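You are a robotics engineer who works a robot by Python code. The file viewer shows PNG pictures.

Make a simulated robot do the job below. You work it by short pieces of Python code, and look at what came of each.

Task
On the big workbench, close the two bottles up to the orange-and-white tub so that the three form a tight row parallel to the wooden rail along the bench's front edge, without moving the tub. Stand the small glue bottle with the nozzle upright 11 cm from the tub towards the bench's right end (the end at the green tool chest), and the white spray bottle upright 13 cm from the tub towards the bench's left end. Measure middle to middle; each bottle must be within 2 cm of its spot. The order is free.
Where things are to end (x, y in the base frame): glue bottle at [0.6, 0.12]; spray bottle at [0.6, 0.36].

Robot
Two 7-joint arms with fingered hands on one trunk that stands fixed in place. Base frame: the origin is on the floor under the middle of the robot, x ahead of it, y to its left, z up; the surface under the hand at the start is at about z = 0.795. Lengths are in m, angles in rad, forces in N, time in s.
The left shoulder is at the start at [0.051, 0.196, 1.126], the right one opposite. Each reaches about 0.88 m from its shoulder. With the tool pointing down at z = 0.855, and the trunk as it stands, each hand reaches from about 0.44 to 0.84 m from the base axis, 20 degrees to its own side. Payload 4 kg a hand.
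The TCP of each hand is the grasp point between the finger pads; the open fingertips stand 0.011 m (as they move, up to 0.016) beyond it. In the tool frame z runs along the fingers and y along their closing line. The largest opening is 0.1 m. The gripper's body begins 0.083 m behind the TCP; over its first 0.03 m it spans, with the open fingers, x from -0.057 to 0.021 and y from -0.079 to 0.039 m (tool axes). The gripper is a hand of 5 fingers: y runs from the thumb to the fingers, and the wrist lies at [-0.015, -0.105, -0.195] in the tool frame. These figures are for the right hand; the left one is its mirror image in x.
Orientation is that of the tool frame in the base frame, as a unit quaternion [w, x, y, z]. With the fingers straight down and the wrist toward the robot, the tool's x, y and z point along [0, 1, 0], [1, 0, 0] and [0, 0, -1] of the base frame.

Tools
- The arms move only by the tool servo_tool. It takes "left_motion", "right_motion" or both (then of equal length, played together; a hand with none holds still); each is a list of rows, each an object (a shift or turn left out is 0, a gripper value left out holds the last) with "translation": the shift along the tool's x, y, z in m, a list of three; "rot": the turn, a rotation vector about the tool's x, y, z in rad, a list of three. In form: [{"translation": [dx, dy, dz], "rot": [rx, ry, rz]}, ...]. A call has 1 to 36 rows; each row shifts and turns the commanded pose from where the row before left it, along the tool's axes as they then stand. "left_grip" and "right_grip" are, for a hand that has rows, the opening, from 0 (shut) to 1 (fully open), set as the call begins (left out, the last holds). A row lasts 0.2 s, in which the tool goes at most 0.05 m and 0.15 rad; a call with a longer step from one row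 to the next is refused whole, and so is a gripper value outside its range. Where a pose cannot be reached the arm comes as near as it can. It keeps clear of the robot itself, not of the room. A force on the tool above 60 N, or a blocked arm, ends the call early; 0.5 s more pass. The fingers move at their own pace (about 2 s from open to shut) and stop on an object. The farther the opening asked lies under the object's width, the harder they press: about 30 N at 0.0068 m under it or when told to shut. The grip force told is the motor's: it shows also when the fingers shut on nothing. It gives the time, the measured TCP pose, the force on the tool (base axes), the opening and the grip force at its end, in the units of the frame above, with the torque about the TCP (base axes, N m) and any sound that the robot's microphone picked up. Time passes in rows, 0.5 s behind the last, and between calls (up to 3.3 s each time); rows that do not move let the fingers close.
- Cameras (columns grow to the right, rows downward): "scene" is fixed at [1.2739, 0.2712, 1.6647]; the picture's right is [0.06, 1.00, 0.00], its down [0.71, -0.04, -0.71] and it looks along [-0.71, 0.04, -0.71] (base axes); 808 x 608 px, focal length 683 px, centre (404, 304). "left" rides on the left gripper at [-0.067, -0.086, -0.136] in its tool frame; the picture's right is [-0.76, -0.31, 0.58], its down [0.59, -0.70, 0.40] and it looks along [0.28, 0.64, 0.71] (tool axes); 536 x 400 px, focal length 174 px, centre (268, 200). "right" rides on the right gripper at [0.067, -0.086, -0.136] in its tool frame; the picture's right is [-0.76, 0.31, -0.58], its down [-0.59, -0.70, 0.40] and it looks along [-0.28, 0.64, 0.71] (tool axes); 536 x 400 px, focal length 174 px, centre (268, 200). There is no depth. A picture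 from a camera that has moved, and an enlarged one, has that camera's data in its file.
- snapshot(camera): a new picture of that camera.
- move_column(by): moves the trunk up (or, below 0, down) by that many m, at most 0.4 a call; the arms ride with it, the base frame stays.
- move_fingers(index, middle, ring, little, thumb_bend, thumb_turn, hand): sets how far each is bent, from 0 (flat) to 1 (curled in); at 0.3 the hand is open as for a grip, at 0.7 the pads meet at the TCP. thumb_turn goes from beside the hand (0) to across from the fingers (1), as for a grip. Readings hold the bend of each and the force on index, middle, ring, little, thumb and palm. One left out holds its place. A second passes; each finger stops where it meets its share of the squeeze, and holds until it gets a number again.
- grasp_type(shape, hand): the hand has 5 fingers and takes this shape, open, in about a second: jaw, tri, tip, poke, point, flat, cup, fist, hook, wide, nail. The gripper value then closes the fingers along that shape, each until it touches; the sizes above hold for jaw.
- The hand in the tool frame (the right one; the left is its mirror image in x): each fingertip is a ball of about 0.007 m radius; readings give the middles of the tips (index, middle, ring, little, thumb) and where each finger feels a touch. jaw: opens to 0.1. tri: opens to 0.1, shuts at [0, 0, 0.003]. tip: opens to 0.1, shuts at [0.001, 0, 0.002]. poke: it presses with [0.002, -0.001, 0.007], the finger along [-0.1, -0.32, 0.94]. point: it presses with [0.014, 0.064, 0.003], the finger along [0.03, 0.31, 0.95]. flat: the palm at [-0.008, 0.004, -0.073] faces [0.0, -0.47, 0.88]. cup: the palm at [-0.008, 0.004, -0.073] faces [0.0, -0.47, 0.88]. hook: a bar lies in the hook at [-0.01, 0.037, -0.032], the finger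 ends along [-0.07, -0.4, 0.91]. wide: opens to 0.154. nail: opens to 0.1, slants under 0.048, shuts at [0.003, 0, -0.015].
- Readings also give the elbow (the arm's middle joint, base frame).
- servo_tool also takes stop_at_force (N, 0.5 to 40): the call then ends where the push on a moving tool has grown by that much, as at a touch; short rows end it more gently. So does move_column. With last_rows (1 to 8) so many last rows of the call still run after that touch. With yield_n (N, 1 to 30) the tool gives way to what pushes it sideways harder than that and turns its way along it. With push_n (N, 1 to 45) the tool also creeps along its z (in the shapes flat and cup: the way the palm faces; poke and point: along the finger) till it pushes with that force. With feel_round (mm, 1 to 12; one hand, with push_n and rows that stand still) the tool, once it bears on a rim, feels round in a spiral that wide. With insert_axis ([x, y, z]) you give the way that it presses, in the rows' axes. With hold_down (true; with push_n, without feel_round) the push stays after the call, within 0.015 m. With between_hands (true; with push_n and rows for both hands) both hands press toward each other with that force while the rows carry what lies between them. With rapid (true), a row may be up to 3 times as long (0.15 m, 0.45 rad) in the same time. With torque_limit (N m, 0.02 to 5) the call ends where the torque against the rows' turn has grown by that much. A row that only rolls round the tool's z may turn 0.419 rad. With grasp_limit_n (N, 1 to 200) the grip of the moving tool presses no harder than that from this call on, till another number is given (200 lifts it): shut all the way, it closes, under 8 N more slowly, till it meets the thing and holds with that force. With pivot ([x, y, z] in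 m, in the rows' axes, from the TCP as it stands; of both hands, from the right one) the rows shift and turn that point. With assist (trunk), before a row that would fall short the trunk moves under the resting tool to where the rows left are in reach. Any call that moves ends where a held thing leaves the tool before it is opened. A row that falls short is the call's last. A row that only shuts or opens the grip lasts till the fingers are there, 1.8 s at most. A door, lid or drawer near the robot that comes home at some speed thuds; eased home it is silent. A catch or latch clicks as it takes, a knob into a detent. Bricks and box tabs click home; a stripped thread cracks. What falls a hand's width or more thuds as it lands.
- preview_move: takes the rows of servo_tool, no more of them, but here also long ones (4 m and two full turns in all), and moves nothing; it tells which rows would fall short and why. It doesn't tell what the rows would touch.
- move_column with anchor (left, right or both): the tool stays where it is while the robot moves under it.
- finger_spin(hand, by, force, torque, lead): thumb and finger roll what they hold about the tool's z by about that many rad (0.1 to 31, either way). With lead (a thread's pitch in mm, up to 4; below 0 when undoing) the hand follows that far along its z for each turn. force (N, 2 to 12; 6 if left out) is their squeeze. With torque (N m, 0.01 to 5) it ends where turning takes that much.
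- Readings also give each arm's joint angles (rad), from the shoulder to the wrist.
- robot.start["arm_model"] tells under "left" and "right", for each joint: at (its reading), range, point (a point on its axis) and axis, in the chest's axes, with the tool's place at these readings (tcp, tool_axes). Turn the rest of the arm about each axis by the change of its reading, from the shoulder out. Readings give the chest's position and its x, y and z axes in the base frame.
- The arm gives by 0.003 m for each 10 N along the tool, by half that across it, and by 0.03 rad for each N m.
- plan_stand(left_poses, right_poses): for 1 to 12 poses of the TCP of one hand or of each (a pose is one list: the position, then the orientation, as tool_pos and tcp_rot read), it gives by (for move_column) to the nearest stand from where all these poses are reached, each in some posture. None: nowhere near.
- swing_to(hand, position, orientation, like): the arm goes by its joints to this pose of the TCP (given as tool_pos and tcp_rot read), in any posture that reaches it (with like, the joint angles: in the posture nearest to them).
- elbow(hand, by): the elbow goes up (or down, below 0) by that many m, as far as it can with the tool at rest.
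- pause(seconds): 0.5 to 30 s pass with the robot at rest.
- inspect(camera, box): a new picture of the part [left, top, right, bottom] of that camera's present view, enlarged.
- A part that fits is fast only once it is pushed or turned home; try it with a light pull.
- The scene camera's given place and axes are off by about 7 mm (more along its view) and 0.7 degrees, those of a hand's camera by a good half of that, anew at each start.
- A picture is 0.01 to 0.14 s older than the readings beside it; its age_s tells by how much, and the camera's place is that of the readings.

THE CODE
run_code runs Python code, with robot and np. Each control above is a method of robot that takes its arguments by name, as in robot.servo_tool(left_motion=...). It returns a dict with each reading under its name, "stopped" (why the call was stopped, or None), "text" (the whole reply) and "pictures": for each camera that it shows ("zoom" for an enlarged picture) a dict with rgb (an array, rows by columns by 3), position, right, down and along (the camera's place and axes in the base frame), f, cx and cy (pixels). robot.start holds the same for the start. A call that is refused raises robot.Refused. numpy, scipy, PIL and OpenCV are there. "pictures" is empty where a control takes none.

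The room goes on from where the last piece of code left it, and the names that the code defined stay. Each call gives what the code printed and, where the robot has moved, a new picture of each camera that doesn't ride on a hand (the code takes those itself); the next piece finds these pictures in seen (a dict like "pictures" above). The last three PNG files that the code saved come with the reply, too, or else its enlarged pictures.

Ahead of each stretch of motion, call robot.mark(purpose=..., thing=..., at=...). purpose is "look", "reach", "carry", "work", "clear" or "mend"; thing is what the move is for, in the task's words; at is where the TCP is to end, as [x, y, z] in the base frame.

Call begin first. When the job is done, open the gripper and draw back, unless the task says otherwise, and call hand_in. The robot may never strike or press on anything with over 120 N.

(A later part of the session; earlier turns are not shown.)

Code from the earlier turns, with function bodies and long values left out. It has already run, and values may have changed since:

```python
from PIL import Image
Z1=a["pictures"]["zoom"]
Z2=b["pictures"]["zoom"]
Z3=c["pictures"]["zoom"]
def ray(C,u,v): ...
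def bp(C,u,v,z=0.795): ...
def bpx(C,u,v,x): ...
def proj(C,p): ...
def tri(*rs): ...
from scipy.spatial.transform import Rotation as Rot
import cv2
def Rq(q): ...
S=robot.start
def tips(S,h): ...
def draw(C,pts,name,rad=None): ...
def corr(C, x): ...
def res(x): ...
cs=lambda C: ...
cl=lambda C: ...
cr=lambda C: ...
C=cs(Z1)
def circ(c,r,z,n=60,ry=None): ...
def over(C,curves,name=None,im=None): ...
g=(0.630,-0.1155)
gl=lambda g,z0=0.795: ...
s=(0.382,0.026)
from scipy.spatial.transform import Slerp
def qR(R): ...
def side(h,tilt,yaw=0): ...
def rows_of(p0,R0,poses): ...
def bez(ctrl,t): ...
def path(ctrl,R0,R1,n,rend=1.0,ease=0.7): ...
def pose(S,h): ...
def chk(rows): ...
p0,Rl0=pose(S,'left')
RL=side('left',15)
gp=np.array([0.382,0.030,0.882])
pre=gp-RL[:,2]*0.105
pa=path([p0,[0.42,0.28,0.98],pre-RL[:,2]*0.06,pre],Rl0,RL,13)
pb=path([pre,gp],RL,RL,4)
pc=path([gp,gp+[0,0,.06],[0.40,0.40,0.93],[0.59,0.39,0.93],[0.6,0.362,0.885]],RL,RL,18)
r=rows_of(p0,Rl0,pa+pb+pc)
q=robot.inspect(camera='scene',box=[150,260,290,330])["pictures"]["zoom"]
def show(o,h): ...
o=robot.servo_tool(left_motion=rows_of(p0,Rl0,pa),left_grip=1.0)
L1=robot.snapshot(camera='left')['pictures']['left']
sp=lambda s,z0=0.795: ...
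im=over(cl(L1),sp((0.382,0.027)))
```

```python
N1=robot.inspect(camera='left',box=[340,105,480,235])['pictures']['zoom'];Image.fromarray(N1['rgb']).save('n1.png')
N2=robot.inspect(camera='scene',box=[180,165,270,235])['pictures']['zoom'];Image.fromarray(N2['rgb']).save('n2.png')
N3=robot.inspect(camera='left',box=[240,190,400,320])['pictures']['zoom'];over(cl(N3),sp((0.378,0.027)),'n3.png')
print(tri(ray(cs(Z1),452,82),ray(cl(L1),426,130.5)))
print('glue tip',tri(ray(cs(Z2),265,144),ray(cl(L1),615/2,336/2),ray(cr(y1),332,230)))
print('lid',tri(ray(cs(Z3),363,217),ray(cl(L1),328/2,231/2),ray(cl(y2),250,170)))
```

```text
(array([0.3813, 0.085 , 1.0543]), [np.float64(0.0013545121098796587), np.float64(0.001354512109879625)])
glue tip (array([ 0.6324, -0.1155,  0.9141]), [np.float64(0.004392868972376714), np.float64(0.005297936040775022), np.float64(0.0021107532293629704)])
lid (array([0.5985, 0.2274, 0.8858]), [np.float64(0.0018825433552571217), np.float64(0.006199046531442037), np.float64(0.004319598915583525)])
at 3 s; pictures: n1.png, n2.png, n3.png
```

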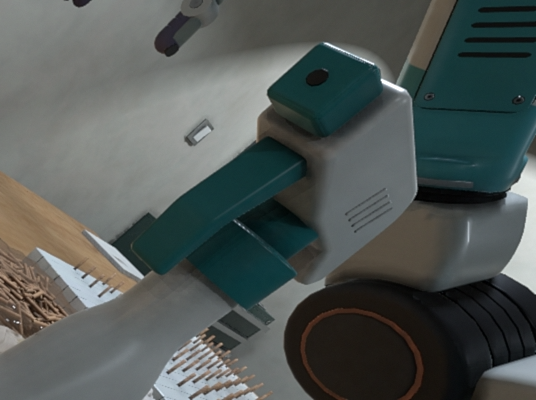

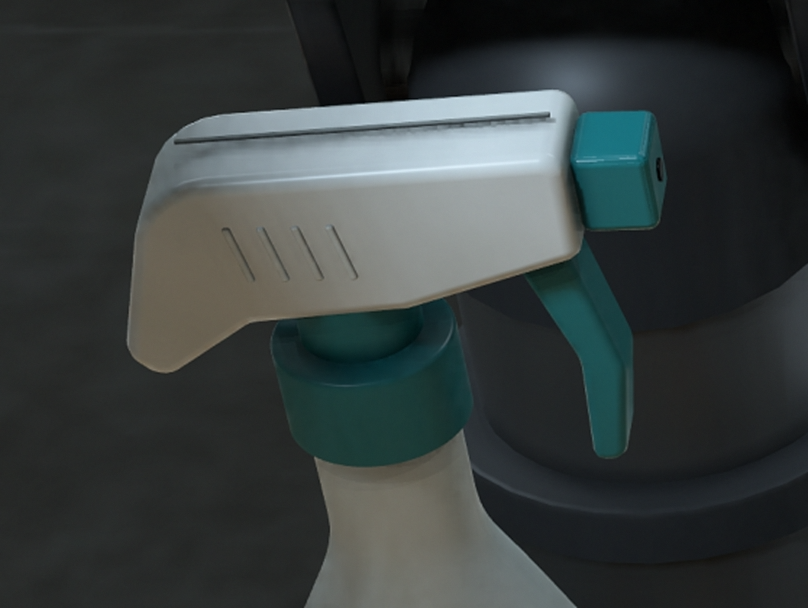

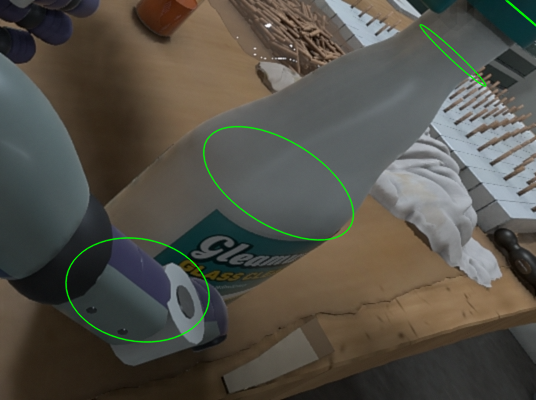

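```python
gp=np.array([0.379,0.029,0.882])
robot.mark(purpose='reach',thing='white spray bottle',at=gp.tolist())
pb=path([pre,pre+[-0.003,-0.03,-0.008],gp],RL,RL,6)
o=robot.servo_tool(left_motion=rows_of(pre,RL,pb)); show(o,'left')
if o['stopped'] is None and np.linalg.norm(o['left_wrist_force'])<4:
    o=robot.servo_tool(left_motion=[{}],left_grip=0.0,grasp_limit_n=25); print(o['text'])
L2=robot.snapshot(camera='left')['pictures']['left'];Image.fromarray(L2['rgb']).resize((1072,800),Image.LANCZOS).save('l.png')
G1=robot.inspect(camera='scene',box=[150,160,330,340])['pictures']['zoom'];Image.fromarray(G1['rgb']).save('g1.png')
```

```text
None {'clock': 4.9, 'left_tool_pos': [0.3791, 0.0303, 0.8811], 'left_tcp_rot': [0.43, 0.561, 0.563, -0.428], 'left_wrist_force': [0.1, -0.2, 0.1], 'left_wrist_torque': [-0.03, -0.01, 0.0], 'left_grip_width': 0.0997, 'left_grasp_force': 0.0, 'left_shape': 'jaw', 'left_bend': [0.3, 0.3, 0.3, 0.3, 0.3, 0.98], 'left_finger forces': [0.1, 0.1, 0.0, 0.1, 0.0, 0.0], 'left_fingertips': [[-0.0059, 0.0554, -0.0003], [0.0107, 0.0575, 0.005], [0.027, 0.0575, 0.0003], [0.0426, 0.0534, -0.0207], [0.0002, -0.0586, 0.0017]], 'left_joint angles': [-0.19, 0.23, -0.024, 2.374, 1.11, -0.972, 0.644], 'left_elbow': [-0.0186, 0.2756, 0.7959], 'chest position': [0.0303, -0.0008, 1.1284]}
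clock: 9.0
left_tool_pos: [0.3792, 0.0299, 0.881]
left_tcp_rot: [0.43, 0.562, 0.562, -0.429]
left_wrist_force: [2.4, -2.3, 0.5]
left_mean force: [0.58, -0.25, 0.18]
left_wrist_torque: [-0.05, -0.06, 0.0]
left_grip_width: 0.0482
left_grasp_force: 25.1
left_shape: jaw
left_bend: [0.49, 0.48, 0.49, 0.51, 0.53, 1.0]
left_finger forces: [14.3, 6.9, 3.2, 0.1, 22.8, 0.0]
left_fingertips: [[-0.0069, 0.033, 0.0045], [0.0114, 0.0341, 0.0042], [0.0283, 0.0336, -0.0001], [0.043, 0.0337, -0.0128], [-0.0008, -0.031, 0.003]]
left_touch: [[-0.0064, 0.0288, 0.0018], [0.0107, 0.0296, 0.0043], [0.0278, 0.0286, 0.0002], -, [-0.0006, -0.0271, 0.0038]]
left_joint angles: [-0.194, 0.232, -0.023, 2.374, 1.115, -0.97, 0.641]
left_elbow: [-0.0181, 0.2749, 0.7984]
right_tool_pos: [0.6182, -0.0898, 1.0876]
right_tcp_rot: [-0.001, 0.707, 0.707, 0.0]
right_wrist_force: [0.2, -0.3, 0.3]
right_mean force: [-0.04, -0.08, -0.03]
right_wrist_torque: [0.01, 0.02, 0.03]
right_grip_width: 0.1001
right_grasp_force: 0.0
right_shape: jaw
right_bend: [0.3, 0.3, 0.3, 0.3, 0.3, 0.98]
right_finger forces: [0.0, 0.0, 0.0, 0.1, 0.0, 0.0]
right_fingertips: [[0.0065, 0.055, 0.0004], [-0.0108, 0.0564, 0.0037], [-0.0282, 0.057, 0.0], [-0.0425, 0.0527, -0.0213], [-0.0006, -0.0577, 0.0028]]
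right_joint angles: [1.349, 0.251, -0.557, 1.637, 0.548, -2.009, 0.621]
right_elbow: [0.3781, -0.2668, 1.0427]
left joints allow a turn about the tool's z of: [3.665, -2.094]
trunk travel left (down, up): [-0.325, 0.422]
chest position: [0.0331, 0.0004, 1.1292]
chest axes: [[0.9945, -0.0004, -0.1044], [0.0004, 1.0, 0.0], [0.1044, -0.0001, 0.9945]]
at 9 s; pictures: scene, l.png, g1.png
```

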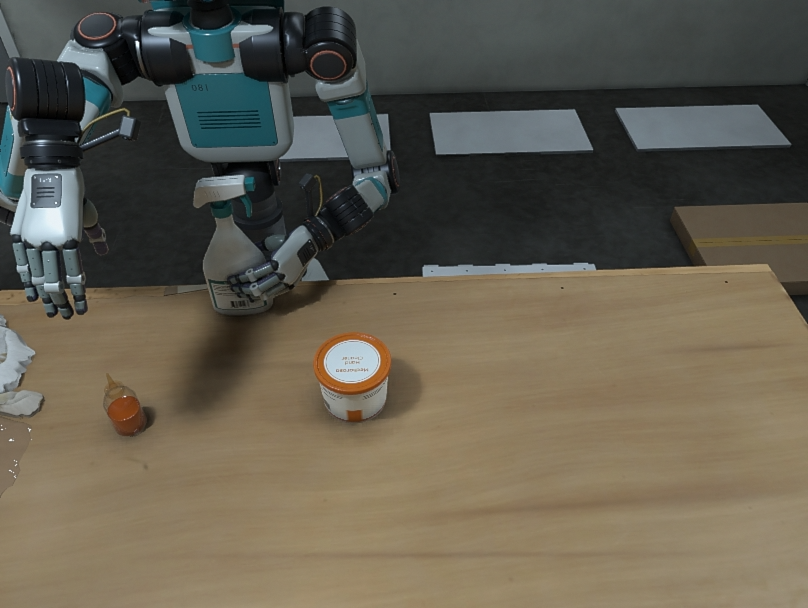

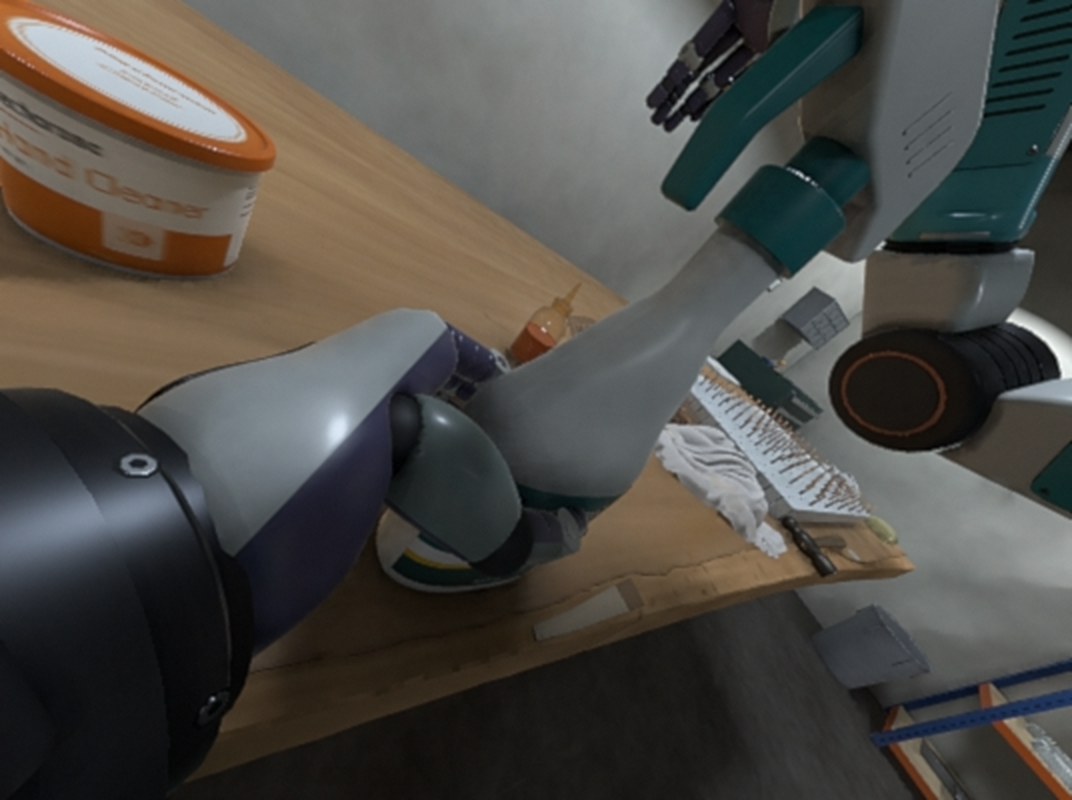

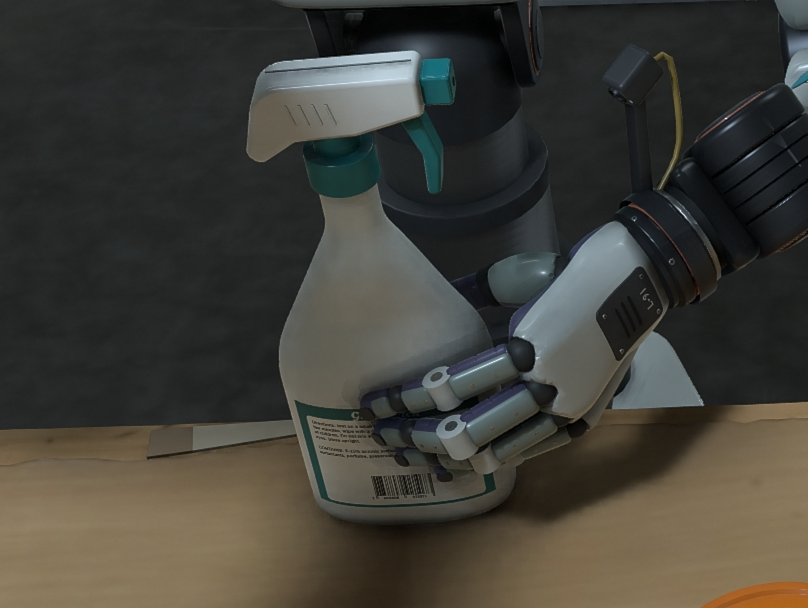

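```python
tg=np.array([0.599,0.362,0.882])
robot.mark(purpose='carry',thing='white spray bottle',at=tg.tolist())
up=gp+[0.004,0.006,0.04]
o=robot.servo_tool(left_motion=rows_of(gp,RL,path([gp,gp+[0,0,.025],up],RL,RL,4))); show(o,'left')
L3=robot.snapshot(camera='left')['pictures']['left'];Image.fromarray(L3['rgb']).resize((1072,800),Image.LANCZOS).save('l.png')
G2=robot.inspect(camera='scene',box=[150,140,330,320])['pictures']['zoom'];Image.fromarray(G2['rgb']).save('g1.png')
```

```text
None {'clock': 10.3, 'left_tool_pos': [0.3825, 0.0343, 0.9229], 'left_tcp_rot': [0.429, 0.56, 0.562, -0.431], 'left_wrist_force': [-0.6, 0.0, -7.9], 'left_wrist_torque': [0.02, 0.01, 0.02], 'left_grip_width': 0.0483, 'left_grasp_force': 24.9, 'left_shape': 'jaw', 'left_bend': [0.49, 0.48, 0.49, 0.51, 0.55, 1.0], 'left_finger forces': [13.4, 6.7, 3.2, 0.0, 23.3, 0.0], 'left_fingertips': [[-0.0054, 0.0343, 0.0039], [0.012, 0.0338, 0.0036], [0.0283, 0.0336, -0.0001], [0.043, 0.0337, -0.0128], [0.0009, -0.0308, 0.0036]], 'left_touch': [[-0.0051, 0.0286, 0.0013], [0.011, 0.0289, 0.0045], [0.0281, 0.0291, 0.0014], None, [0.0013, -0.0266, 0.0027]], 'left_joint angles': [-0.115, 0.251, 0.009, 2.452, 1.084, -1.056, 0.798], 'left_elbow': [0.0104, 0.282, 0.7961], 'chest position': [0.0328, 0.0004, 1.1292]}
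at 10 s; pictures: scene, l.png, g1.png
```

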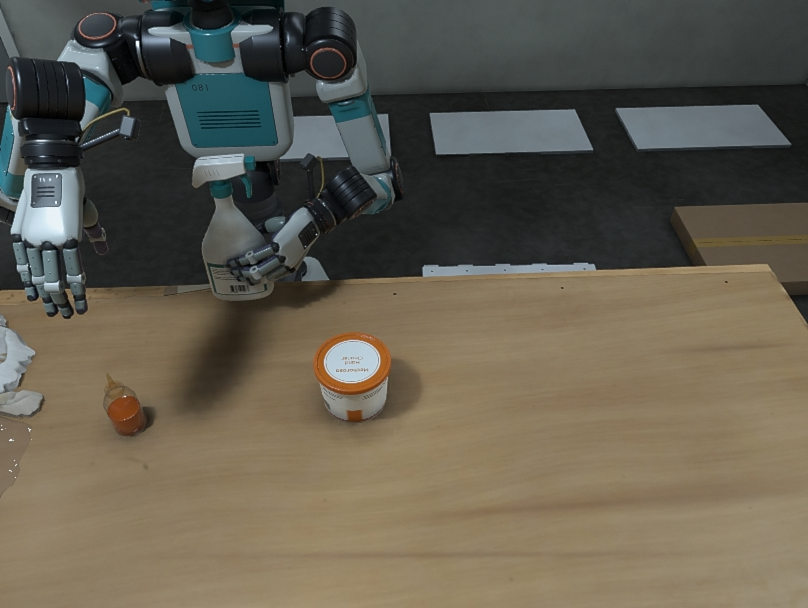

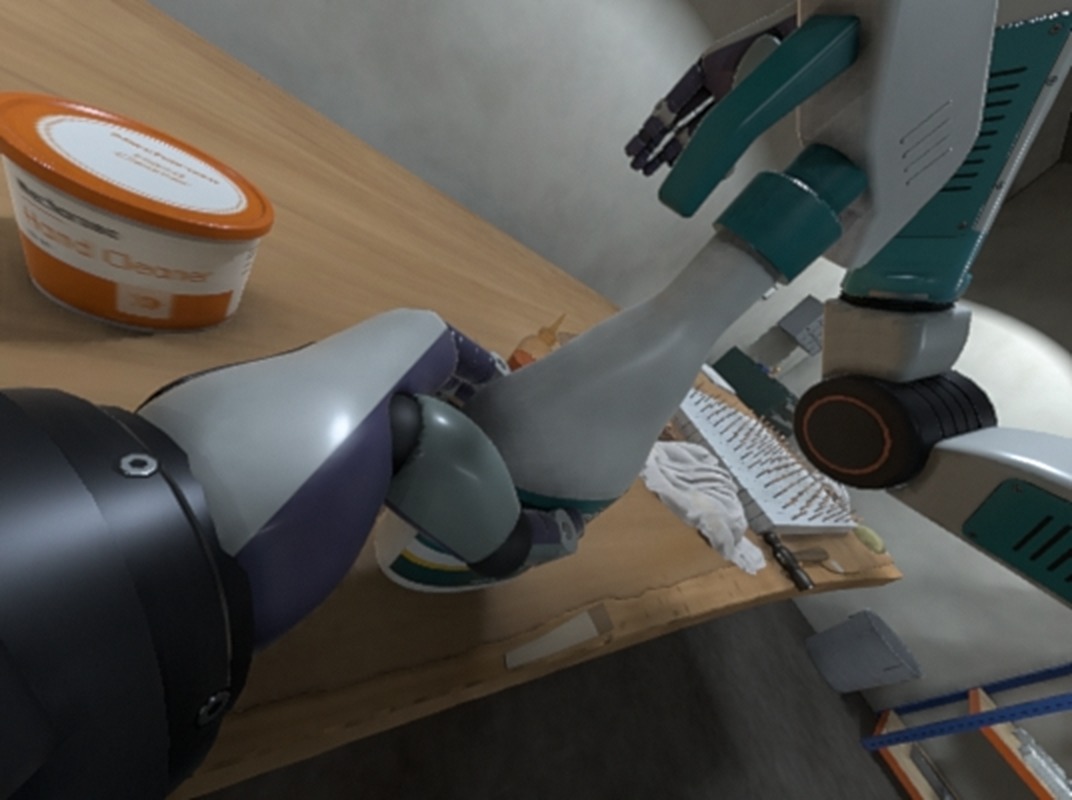

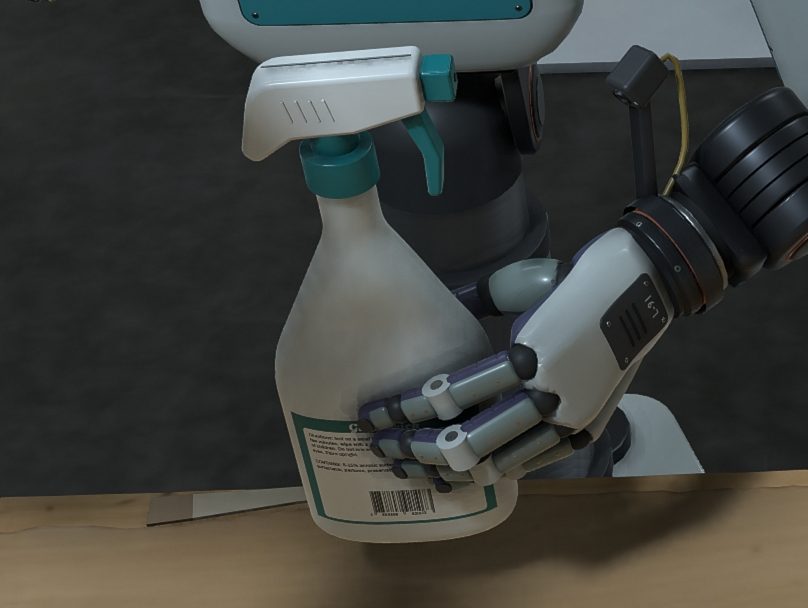

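```python
ab=np.array([0.599,0.362,0.894])
pc=path([up,[0.41,0.14,0.945],[0.42,0.40,0.94],[0.585,0.385,0.94],ab],RL,RL,20)
el=circ((0.001,-0.003),.03,0,ry=.055)[:,:2]; fin=np.array([[.045,-.012],[.06,.02],[.06,.06],[.04,.09]])
cle=[min(np.linalg.norm(np.vstack([el,fin])+p[:2]-[.6,.228],axis=1))-.058 for p,_ in pc];print(np.round(cle,3))
r=rows_of(up,RL,pc);chk(r);pv=robot.preview_move(left_motion=r)['text'];print(pv)
if min(cle)>0.014 and pv.startswith('every'):
    o=robot.servo_tool(left_motion=r); show(o,'left')
    G3=robot.inspect(camera='scene',box=[300,230,560,440])['pictures']['zoom']
    over(cs(G3),sp((0.6,0.36),0.807),'g1.png')
    L4=robot.snapshot(camera='left')['pictures']['left'];Image.fromarray(L4['rgb']).resize((1072,800),Image.LANCZOS).save('l.png')
```

```text
[0.141 0.13  0.118 0.105 0.092 0.08  0.071 0.064 0.055 0.053 0.052 0.052
 0.051 0.046 0.041 0.036 0.032 0.027 0.022 0.018]
rows 20 max step 0.0307 0.0
every row is in reach
left fingertips at the last pose, as now bent (base frame): [[0.631, 0.357, 0.898], [0.632, 0.362, 0.882], [0.632, 0.37, 0.868], [0.632, 0.386, 0.857], [0.567, 0.36, 0.893]]
None {'clock': 14.8, 'left_tool_pos': [0.6011, 0.363, 0.8927], 'left_tcp_rot': [0.429, 0.56, 0.561, -0.432], 'left_wrist_force': [0.8, 0.3, -7.3], 'left_wrist_torque': [0.0, 0.04, -0.01], 'left_grip_width': 0.0483, 'left_grasp_force': 25.2, 'left_shape': 'jaw', 'left_bend': [0.49, 0.48, 0.49, 0.42, 0.55, 1.0], 'left_finger forces': [13.4, 6.2, 2.9, 0.0, 22.6, 0.0], 'left_fingertips': [[-0.0054, 0.0343, 0.0039], [0.012, 0.0338, 0.0036], [0.0276, 0.034, 0.0011], [0.043, 0.043, -0.0154], [0.0004, -0.031, 0.0028]], 'left_touch': [[-0.0042, 0.0292, 0.0019], [0.0116, 0.0287, 0.0046], [0.0288, 0.0289, 0.0006], None, [0.0014, -0.0264, 0.0022]], 'left_joint angles':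 [0.634, 0.641, 0.182, 1.042, 1.763, -1.398, 0.047], 'left_elbow': [0.2164, 0.408, 0.9047], 'chest position': [0.0312, -0.0002, 1.1274]}
at 15 s; pictures: scene, g1.png, l.png
```

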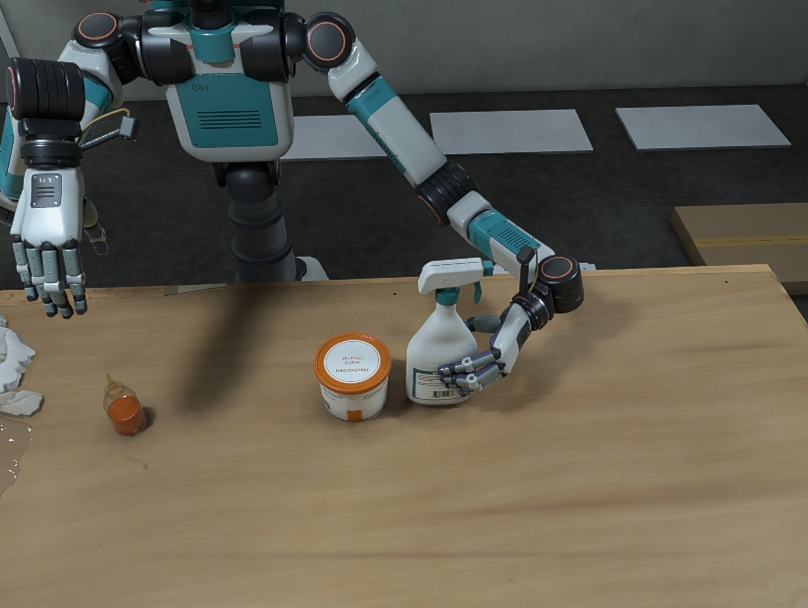

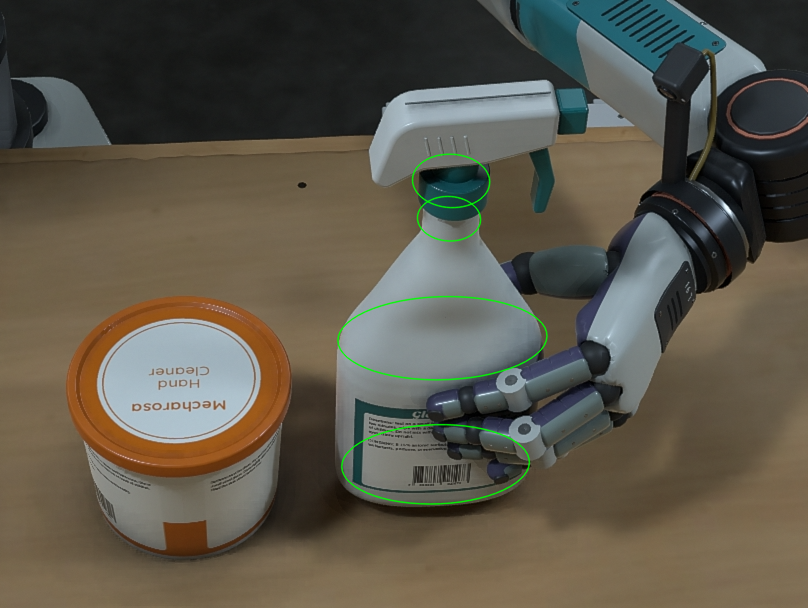

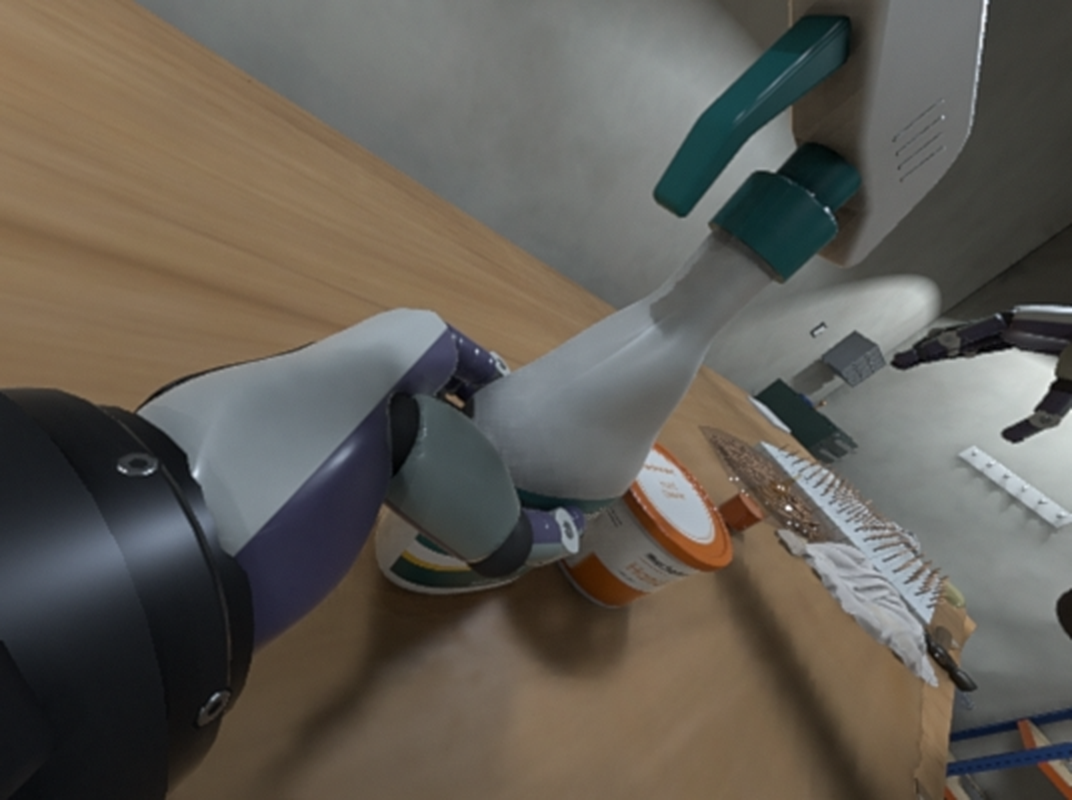

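```python
dn=[(ab+[-0.001*min(i,1),0,-0.003*i],RL) for i in range(1,7)]
o=robot.servo_tool(left_motion=rows_of(ab,RL,dn),stop_at_force=6); print(o['text'])
```

```text
clock: 16.5
left_tool_pos: [0.5959, 0.3627, 0.8834]
left_tcp_rot: [0.431, 0.561, 0.561, -0.43]
left_wrist_force: [1.0, 0.8, -3.8]
left_wrist_torque: [0.04, -0.1, 0.01]
left_grip_width: 0.0494
left_grasp_force: 24.8
left_shape: jaw
left_bend: [0.49, 0.48, 0.49, 0.4, 0.53, 1.0]
left_finger forces: [13.8, 6.8, 3.3, 0.1, 23.4, 0.0]
left_fingertips: [[-0.0054, 0.0343, 0.0039], [0.0107, 0.0343, 0.0037], [0.0276, 0.034, 0.0011], [0.0431, 0.0451, -0.0159], [0.0004, -0.031, 0.0028]]
left_touch: [[-0.0039, 0.0288, 0.0021], [0.0115, 0.0303, 0.0047], [0.0284, 0.0286, 0.0013], -, [-0.0001, -0.0269, 0.0031]]
left_joint angles: [0.618, 0.635, 0.19, 1.031, 1.765, -1.398, 0.021]
left_elbow: [0.2109, 0.4057, 0.9036]
right_tool_pos: [0.6169, -0.0911, 1.0869]
right_tcp_rot: [0.0, 0.707, 0.707, -0.001]
right_wrist_force: [-0.5, 0.0, 0.8]
right_wrist_torque: [0.0, 0.01, -0.01]
right_grip_width: 0.1001
right_grasp_force: 0.1
right_shape: jaw
right_bend: [0.3, 0.3, 0.3, 0.3, 0.3, 0.98]
right_finger forces: [0.1, 0.0, 0.1, 0.0, 0.1, 0.0]
right_fingertips: [[0.0065, 0.055, 0.0004], [-0.0108, 0.0564, 0.0037], [-0.0282, 0.057, 0.0], [-0.0425, 0.0527, -0.0213], [-0.0006, -0.0577, 0.0028]]
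right_joint angles: [1.351, 0.251, -0.555, 1.637, 0.548, -2.011, 0.62]
right_elbow: [0.3788, -0.266, 1.0419]
left joints allow a turn about the tool's z of: [0.698, -1.92]
trunk travel left (down, up): [-0.325, 0.422]
chest position: [0.0307, -0.0002, 1.1291]
chest axes: [[0.9946, -0.0013, -0.1038], [0.0012, 1.0, -0.0003], [0.1038, 0.0002, 0.9946]]
stopped in row 6 (left hand): the force on the tool changed by as much as was asked; the commanded pose now lies on the row's line, as far along as the tool got
at 17 s; pictures: scene
```

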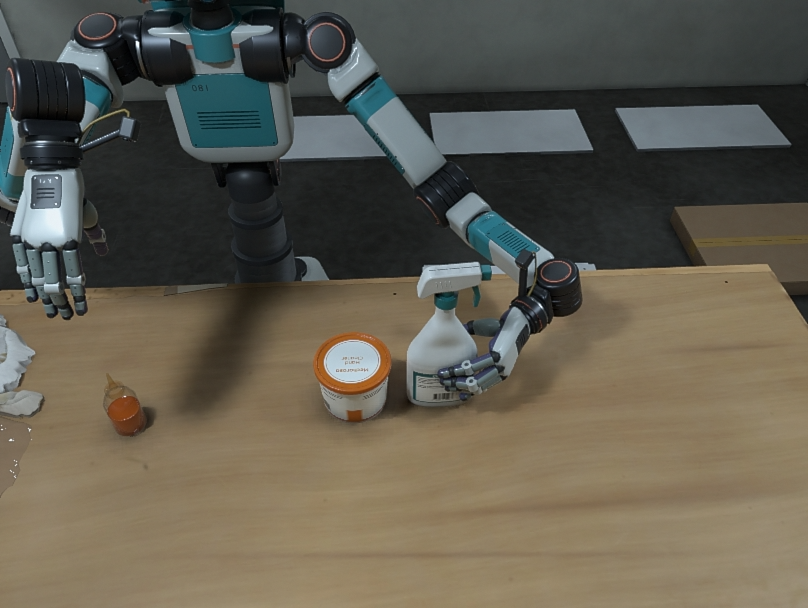

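```python
pn=np.array(o['left_tool_pos']); end=np.array([0.53,0.51,0.96])
robot.mark(purpose='clear',thing='white spray bottle',at=end.tolist())
p1=pn+[0,0,-0.0015]
o=robot.servo_tool(left_motion=rows_of(pn,RL,[(p1,RL)])+[{}]*4,left_grip=1.0); show(o,'left')
pr=path([p1,p1-RL[:,2]*0.09,p1-RL[:,2]*0.13+[-0.015,0,0.01],end],RL,RL,9)
r=rows_of(p1,RL,pr);chk(r);pv=robot.preview_move(left_motion=r)['text'];print(pv,[p for p,_ in pr])
if o['left_grip_width']>0.09 and pv.startswith('every'):
    o=robot.servo_tool(left_motion=r); show(o,'left')
G4=robot.inspect(camera='scene',box=[300,230,560,440])['pictures']['zoom']
over(cs(G4),sp((0.6,0.36)),'g1.png')
```

```text
None {'clock': 18.6, 'left_tool_pos': [0.598, 0.3634, 0.8819], 'left_tcp_rot': [0.431, 0.559, 0.562, -0.431], 'left_wrist_force': [-0.9, -0.8, 0.2], 'left_mean force': [-0.06, -0.24, 0.26], 'left_wrist_torque': [-0.01, 0.0, 0.01], 'left_grip_width': 0.0989, 'left_grasp_force': 0.1, 'left_shape': 'jaw', 'left_bend': [0.3, 0.3, 0.29, 0.3, 0.28, 0.98], 'left_finger forces': [0.0, 0.1, 0.0, 0.0, 0.0, 0.1], 'left_fingertips': [[-0.0058, 0.0553, -0.0002], [0.0108, 0.0554, 0.0038], [0.0276, 0.058, -0.0002], [0.0428, 0.0528, -0.0217], [-0.0006, -0.0575, 0.0034]], 'left_joint angles': [0.618, 0.634, 0.188, 1.028, 1.763, -1.396, 0.021], 'left_elbow': [0.213, 0.4042, 0.9027], 'chest position': [0.0322, -0.0004, 1.1274]}
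rows 9 max step 0.0285 0.0
every row is in reach
left fingertips at the last pose, as now bent (base frame): [[0.586, 0.508, 0.966], [0.588, 0.509, 0.949], [0.589, 0.517, 0.933], [0.584, 0.541, 0.924], [0.473, 0.507, 0.96]] [array([0.5958, 0.3733, 0.8848]), array([0.5953, 0.3912, 0.89  ]), array([0.5934, 0.4142, 0.8973]), array([0.589 , 0.4395, 0.9068]), array([0.5805, 0.4641, 0.9186]), array([0.5674, 0.4842, 0.9317]), array([0.552 , 0.498 , 0.9443]), array([0.5384, 0.5061, 0.9542]), array([0.53, 0.51, 0.96])]
None {'clock': 21.0, 'left_tool_pos': [0.5304, 0.5092, 0.9606], 'left_tcp_rot': [0.431, 0.559, 0.562, -0.431], 'left_wrist_force': [0.3, 0.3, 0.5], 'left_wrist_torque': [0.02, 0.0, 0.01], 'left_grip_width': 0.0989, 'left_grasp_force': 0.1, 'left_shape': 'jaw', 'left_bend': [0.3, 0.3, 0.29, 0.3, 0.28, 0.98], 'left_finger forces': [0.0, 0.0, 0.0, 0.1, 0.0, 0.0], 'left_fingertips': [[-0.0058, 0.0553, -0.0002], [0.0108, 0.0554, 0.0038], [0.0276, 0.058, -0.0002], [0.0428, 0.0528, -0.0217], [-0.0006, -0.0575, 0.0034]], 'left_joint angles': [0.789, 0.897, 0.253, 0.709, 1.822, -1.707, -0.052], 'left_elbow': [0.2032, 0.471, 0.9828], 'chest position': [0.0324, -0.0004, 1.1274]}
at 21 s; pictures: scene, g1.png
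```

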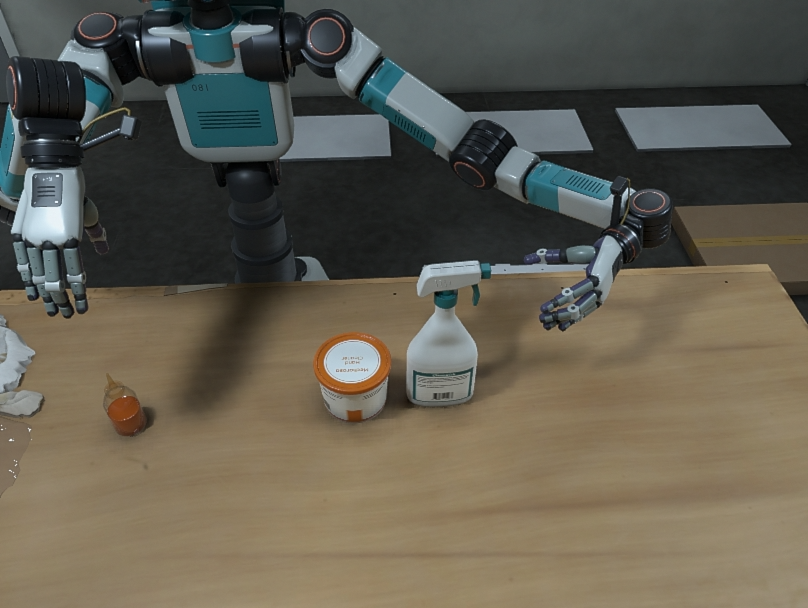

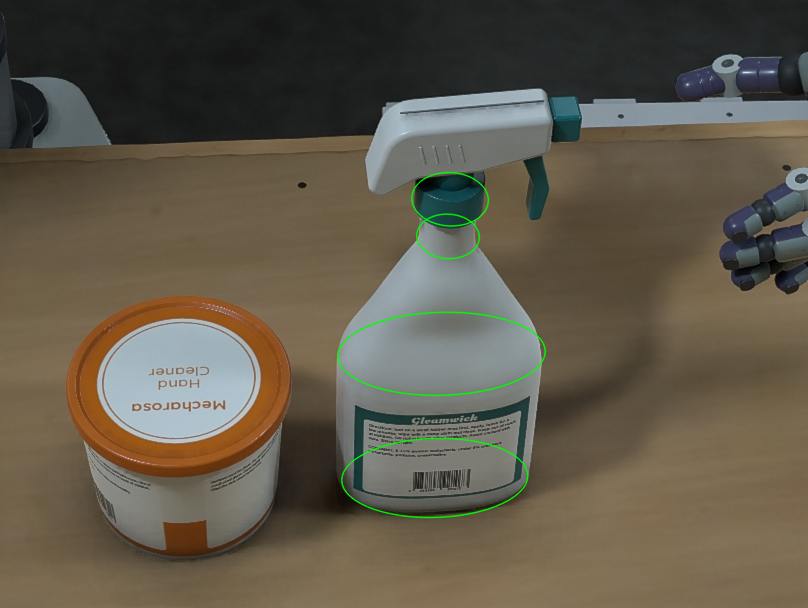

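```python
RR=side('right',35); pr0=np.array([0.6172,-0.0896,1.0886]); Rr0=Rq(S['right_tcp_rot'])
gg=np.array([0.631,-0.116,0.843]); pre2=gg-RR[:,2]*0.075
pa=path([pr0,[0.62,-0.15,1.02],pre2-RR[:,2]*0.07,pre2],Rr0,RR,11,rend=0.95)
pb=path([pre2,gg],RR,RR,4)
t2=np.array([0.6,0.119,0.843])
pc=path([gg,gg+[0,0,.06],t2+[0,-0.01,.06],t2],RR,RR,12)
r=rows_of(pr0,Rr0,pa+pb+pc);chk(r);pv=robot.preview_move(right_motion=r)['text'];print(pv)
if pv.startswith('every'):
    robot.mark(purpose='reach',thing='small glue bottle',at=gg.tolist())
    o=robot.servo_tool(right_motion=r[:11],right_grip=0.85); show(o,'right')
    R1=robot.snapshot(camera='right')['pictures']['right'];Image.fromarray(R1['rgb']).resize((1072,800),Image.LANCZOS).save('r.png')
    u=proj(R1,[0.631,-0.116,0.85]);R1z=robot.inspect(camera='right',box=[int(u[0]-80),int(u[1]-60),int(u[0]+80),int(u[1]+60)])['pictures']['zoom']
    over(cr(R1z),gl((0.631,-0.116)),'rz.png')
```

```text
rows 27 max step 0.0302 0.123
every row is in reach
right fingertips at the last pose, as now bent (base frame): [[0.655, 0.121, 0.848], [0.657, 0.115, 0.831], [0.657, 0.102, 0.82], [0.653, 0.076, 0.82], [0.542, 0.12, 0.841]]
None {'clock': 23.7, 'right_tool_pos': [0.6295, -0.1801, 0.8866], 'right_tcp_rot': [-0.325, 0.628, 0.627, 0.327], 'right_wrist_force': [0.5, 0.5, -0.5], 'right_wrist_torque': [0.0, -0.02, 0.0], 'right_grip_width': 0.0787, 'right_grasp_force': 0.1, 'right_shape': 'jaw', 'right_bend': [0.37, 0.36, 0.36, 0.37, 0.36, 0.98], 'right_finger forces': [0.0, 0.0, 0.1, 0.0, 0.0, 0.0], 'right_fingertips': [[0.0063, 0.0493, 0.0016], [-0.0113, 0.0485, 0.004], [-0.0273, 0.0505, 0.0011], [-0.0426, 0.0477, -0.018], [0.0001, -0.0501, 0.0031]], 'right_joint angles': [0.609, 0.414, -0.005, 1.543, 1.178, -1.244, 0.403], 'right_elbow': [0.23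, -0.3368, 0.8652], 'chest position': [0.0322, -0.0005, 1.1274]}
at 24 s; pictures: scene, r.png, rz.png
```

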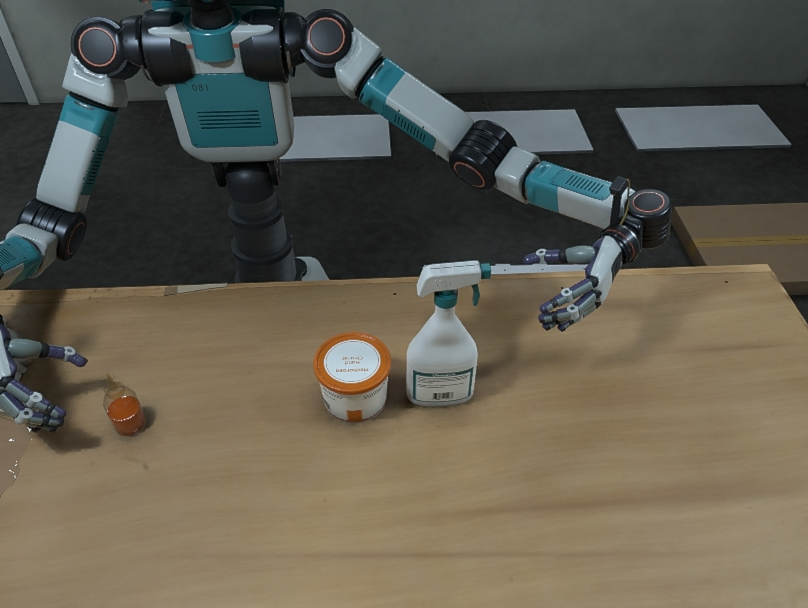

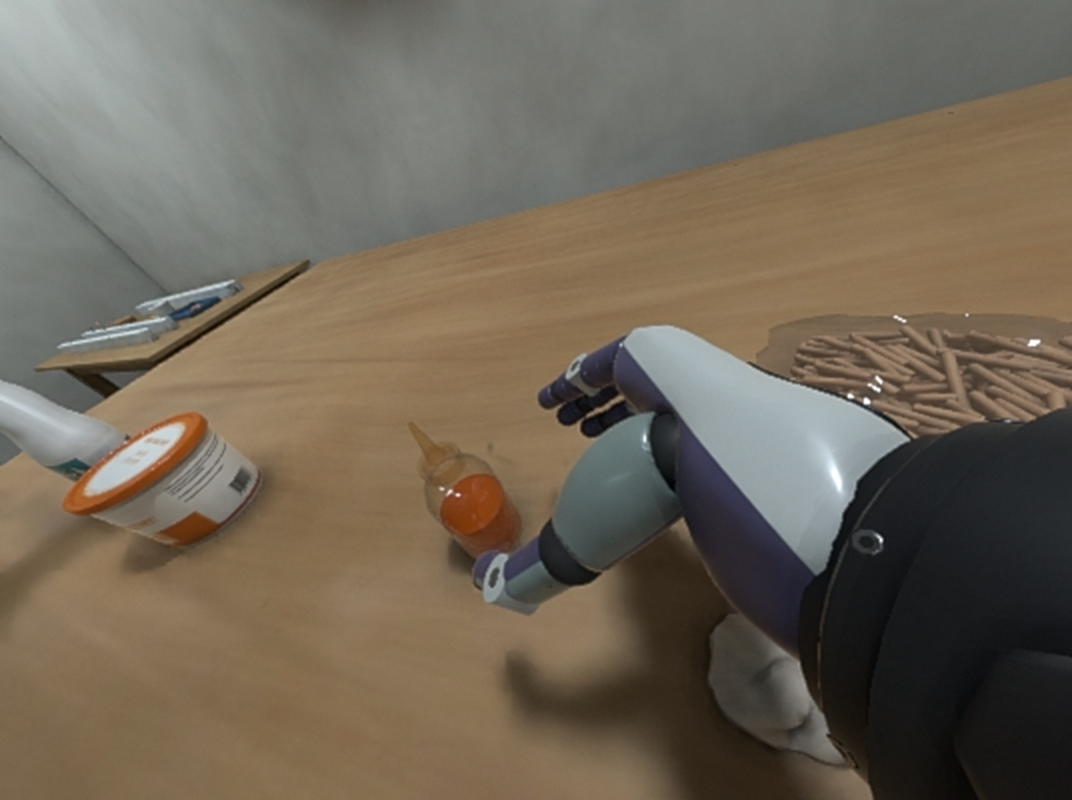

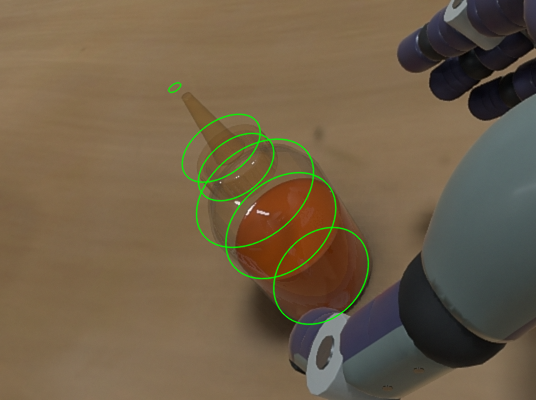

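```python
tp=tri(ray(cs(Z2),265,144),ray(cr(R1z),186,96),ray(cr(y1),332,230));print(tp)
gg=np.array([0.631,-0.118,0.842])
robot.mark(purpose='reach',thing='small glue bottle',at=gg.tolist())
o=robot.servo_tool(right_motion=rows_of(pre2,RR,path([pre2,gg],RR,RR,5))); show(o,'right')
if o['stopped'] is None and np.linalg.norm(o['right_wrist_force'])<3 and max(o['right_finger forces'])<0.6:
    o=robot.servo_tool(right_motion=[{}],right_grip=0.0,grasp_limit_n=8); show(o,'right')
R2=robot.snapshot(camera='right')['pictures']['right'];Image.fromarray(R2['rgb']).resize((1072,800),Image.LANCZOS).save('r.png')
G5=robot.inspect(camera='scene',box=[40,330,200,450])['pictures']['zoom'];over(cs(G5),gl((0.631,-0.117)),'g1.png')
```

```text
(array([ 0.6311, -0.1172,  0.9164]), [np.float64(0.0018131944847997862), np.float64(0.001657961860328124), np.float64(0.0016853591324917504)])
None {'clock': 26.1, 'right_tool_pos': [0.6295, -0.1195, 0.8419], 'right_tcp_rot': [-0.326, 0.627, 0.628, 0.326], 'right_wrist_force': [-0.5, 0.2, 0.0], 'right_wrist_torque': [0.02, 0.0, 0.01], 'right_grip_width': 0.0787, 'right_grasp_force': 0.0, 'right_shape': 'jaw', 'right_bend': [0.37, 0.36, 0.36, 0.37, 0.36, 0.98], 'right_finger forces': [0.1, 0.0, 0.0, 0.0, 0.1, 0.1], 'right_fingertips': [[0.0063, 0.0493, 0.0016], [-0.0113, 0.0485, 0.004], [-0.0273, 0.0505, 0.0011], [-0.0426, 0.0477, -0.018], [0.0001, -0.0501, 0.0031]], 'right_joint angles': [0.557, 0.316, -0.084, 1.546, 1.079, -1.138, 0.408], 'right_elbow': [0.2246, -0.3002, 0.8432], 'chest position': [0.0321, -0.0004, 1.1274]}
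None {'clock': 28.0, 'right_tool_pos': [0.6296, -0.1196, 0.842], 'right_tcp_rot': [-0.326, 0.628, 0.627, 0.326], 'right_wrist_force': [0.7, -0.8, 0.0], 'right_mean force': [0.22, -0.07, 0.03], 'right_wrist_torque': [-0.01, 0.01, -0.02], 'right_grip_width': 0.0441, 'right_grasp_force': 0.0, 'right_shape': 'jaw', 'right_bend': [0.57, 0.57, 0.53, 0.43, 0.47, 1.0], 'right_finger forces': [0.5, 0.0, 0.1, 0.0, 0.2, 0.1], 'right_fingertips': [[0.0059, 0.0227, 0.0036], [-0.0105, 0.024, 0.0042], [-0.0262, 0.0287, 0.0014], [-0.0417, 0.0415, -0.0151], [-0.0005, -0.0382, 0.0024]], 'right_touch': [[0.0063, 0.0171, 0.0009], None, None, None, None], 'right_joint angles': [0.557, 0.316, -0.084, 1.545, 1.079, -1.138, 0.408], 'right_elbow': [0.2246, -0.3002, 0.8432], 'chest position': [0.0322, -0.0004, 1.1274]}
at 28 s; pictures: scene, r.png, g1.png
```

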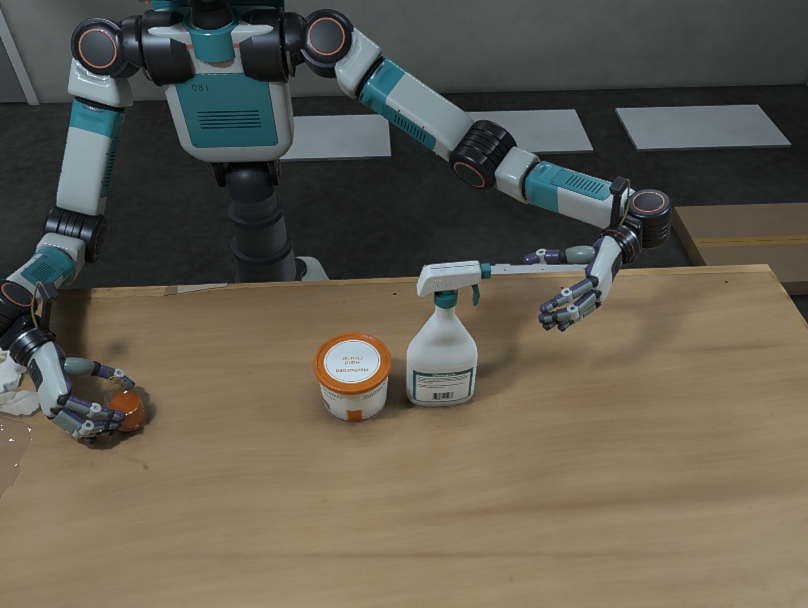

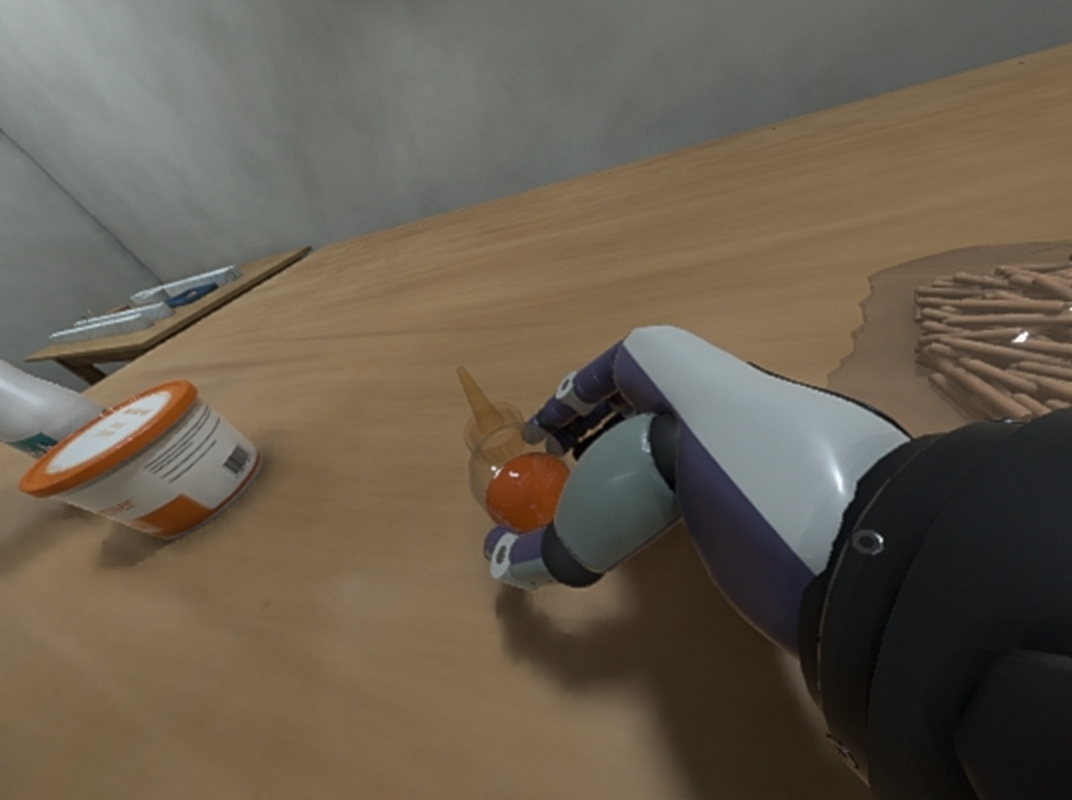

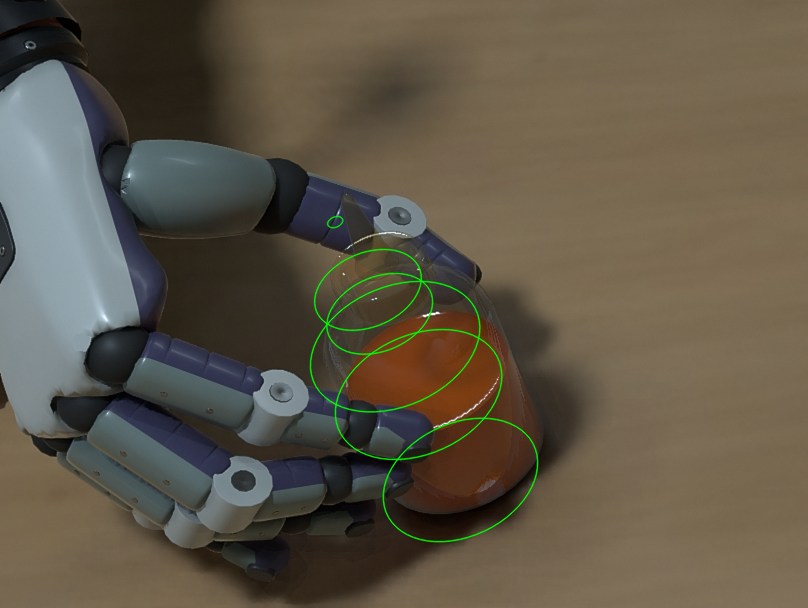

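```python
o=robot.servo_tool(right_motion=[{}]*3,right_grip=0.0,grasp_limit_n=8); show(o,'right')
R2=robot.snapshot(camera='right')['pictures']['right'];Image.fromarray(R2['rgb']).resize((1072,800),Image.LANCZOS).save('r.png')
G5=robot.inspect(camera='scene',box=[40,330,200,450])['pictures']['zoom'];over(cs(G5),gl((0.623,-0.116)),'g1.png')
```

```text
None {'clock': 29.0, 'right_tool_pos': [0.6296, -0.1195, 0.842], 'right_tcp_rot': [-0.326, 0.627, 0.628, 0.326], 'right_wrist_force': [1.2, 0.0, 0.5], 'right_mean force': [-0.06, 0.03, -0.19], 'right_wrist_torque': [0.0, 0.01, -0.03], 'right_grip_width': 0.039, 'right_grasp_force': 7.5, 'right_shape': 'jaw', 'right_bend': [0.58, 0.58, 0.63, 0.4, 0.5, 1.0], 'right_finger forces': [5.5, 2.7, 0.9, 0.0, 8.9, 0.0], 'right_fingertips': [[0.0062, 0.0221, 0.0038], [-0.011, 0.0222, 0.0044], [-0.0271, 0.0159, -0.0004], [-0.0433, 0.0455, -0.0167], [0.0003, -0.035, 0.0036]], 'right_touch': [[0.0049, 0.0165, 0.0025], [-0.0097, 0.0165, 0.0049], [-0.0244, 0.0116, 0.0043], None, [0.0016, -0.0307, 0.0035]], 'right_joint angles': [0.557, 0.316, -0.084, 1.546, 1.079, -1.138, 0.408], 'right_elbow': [0.2246, -0.3002, 0.8432], 'chest position': [0.0322, -0.0004, 1.1274]}
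at 29 s; pictures: scene, r.png, g1.png
```

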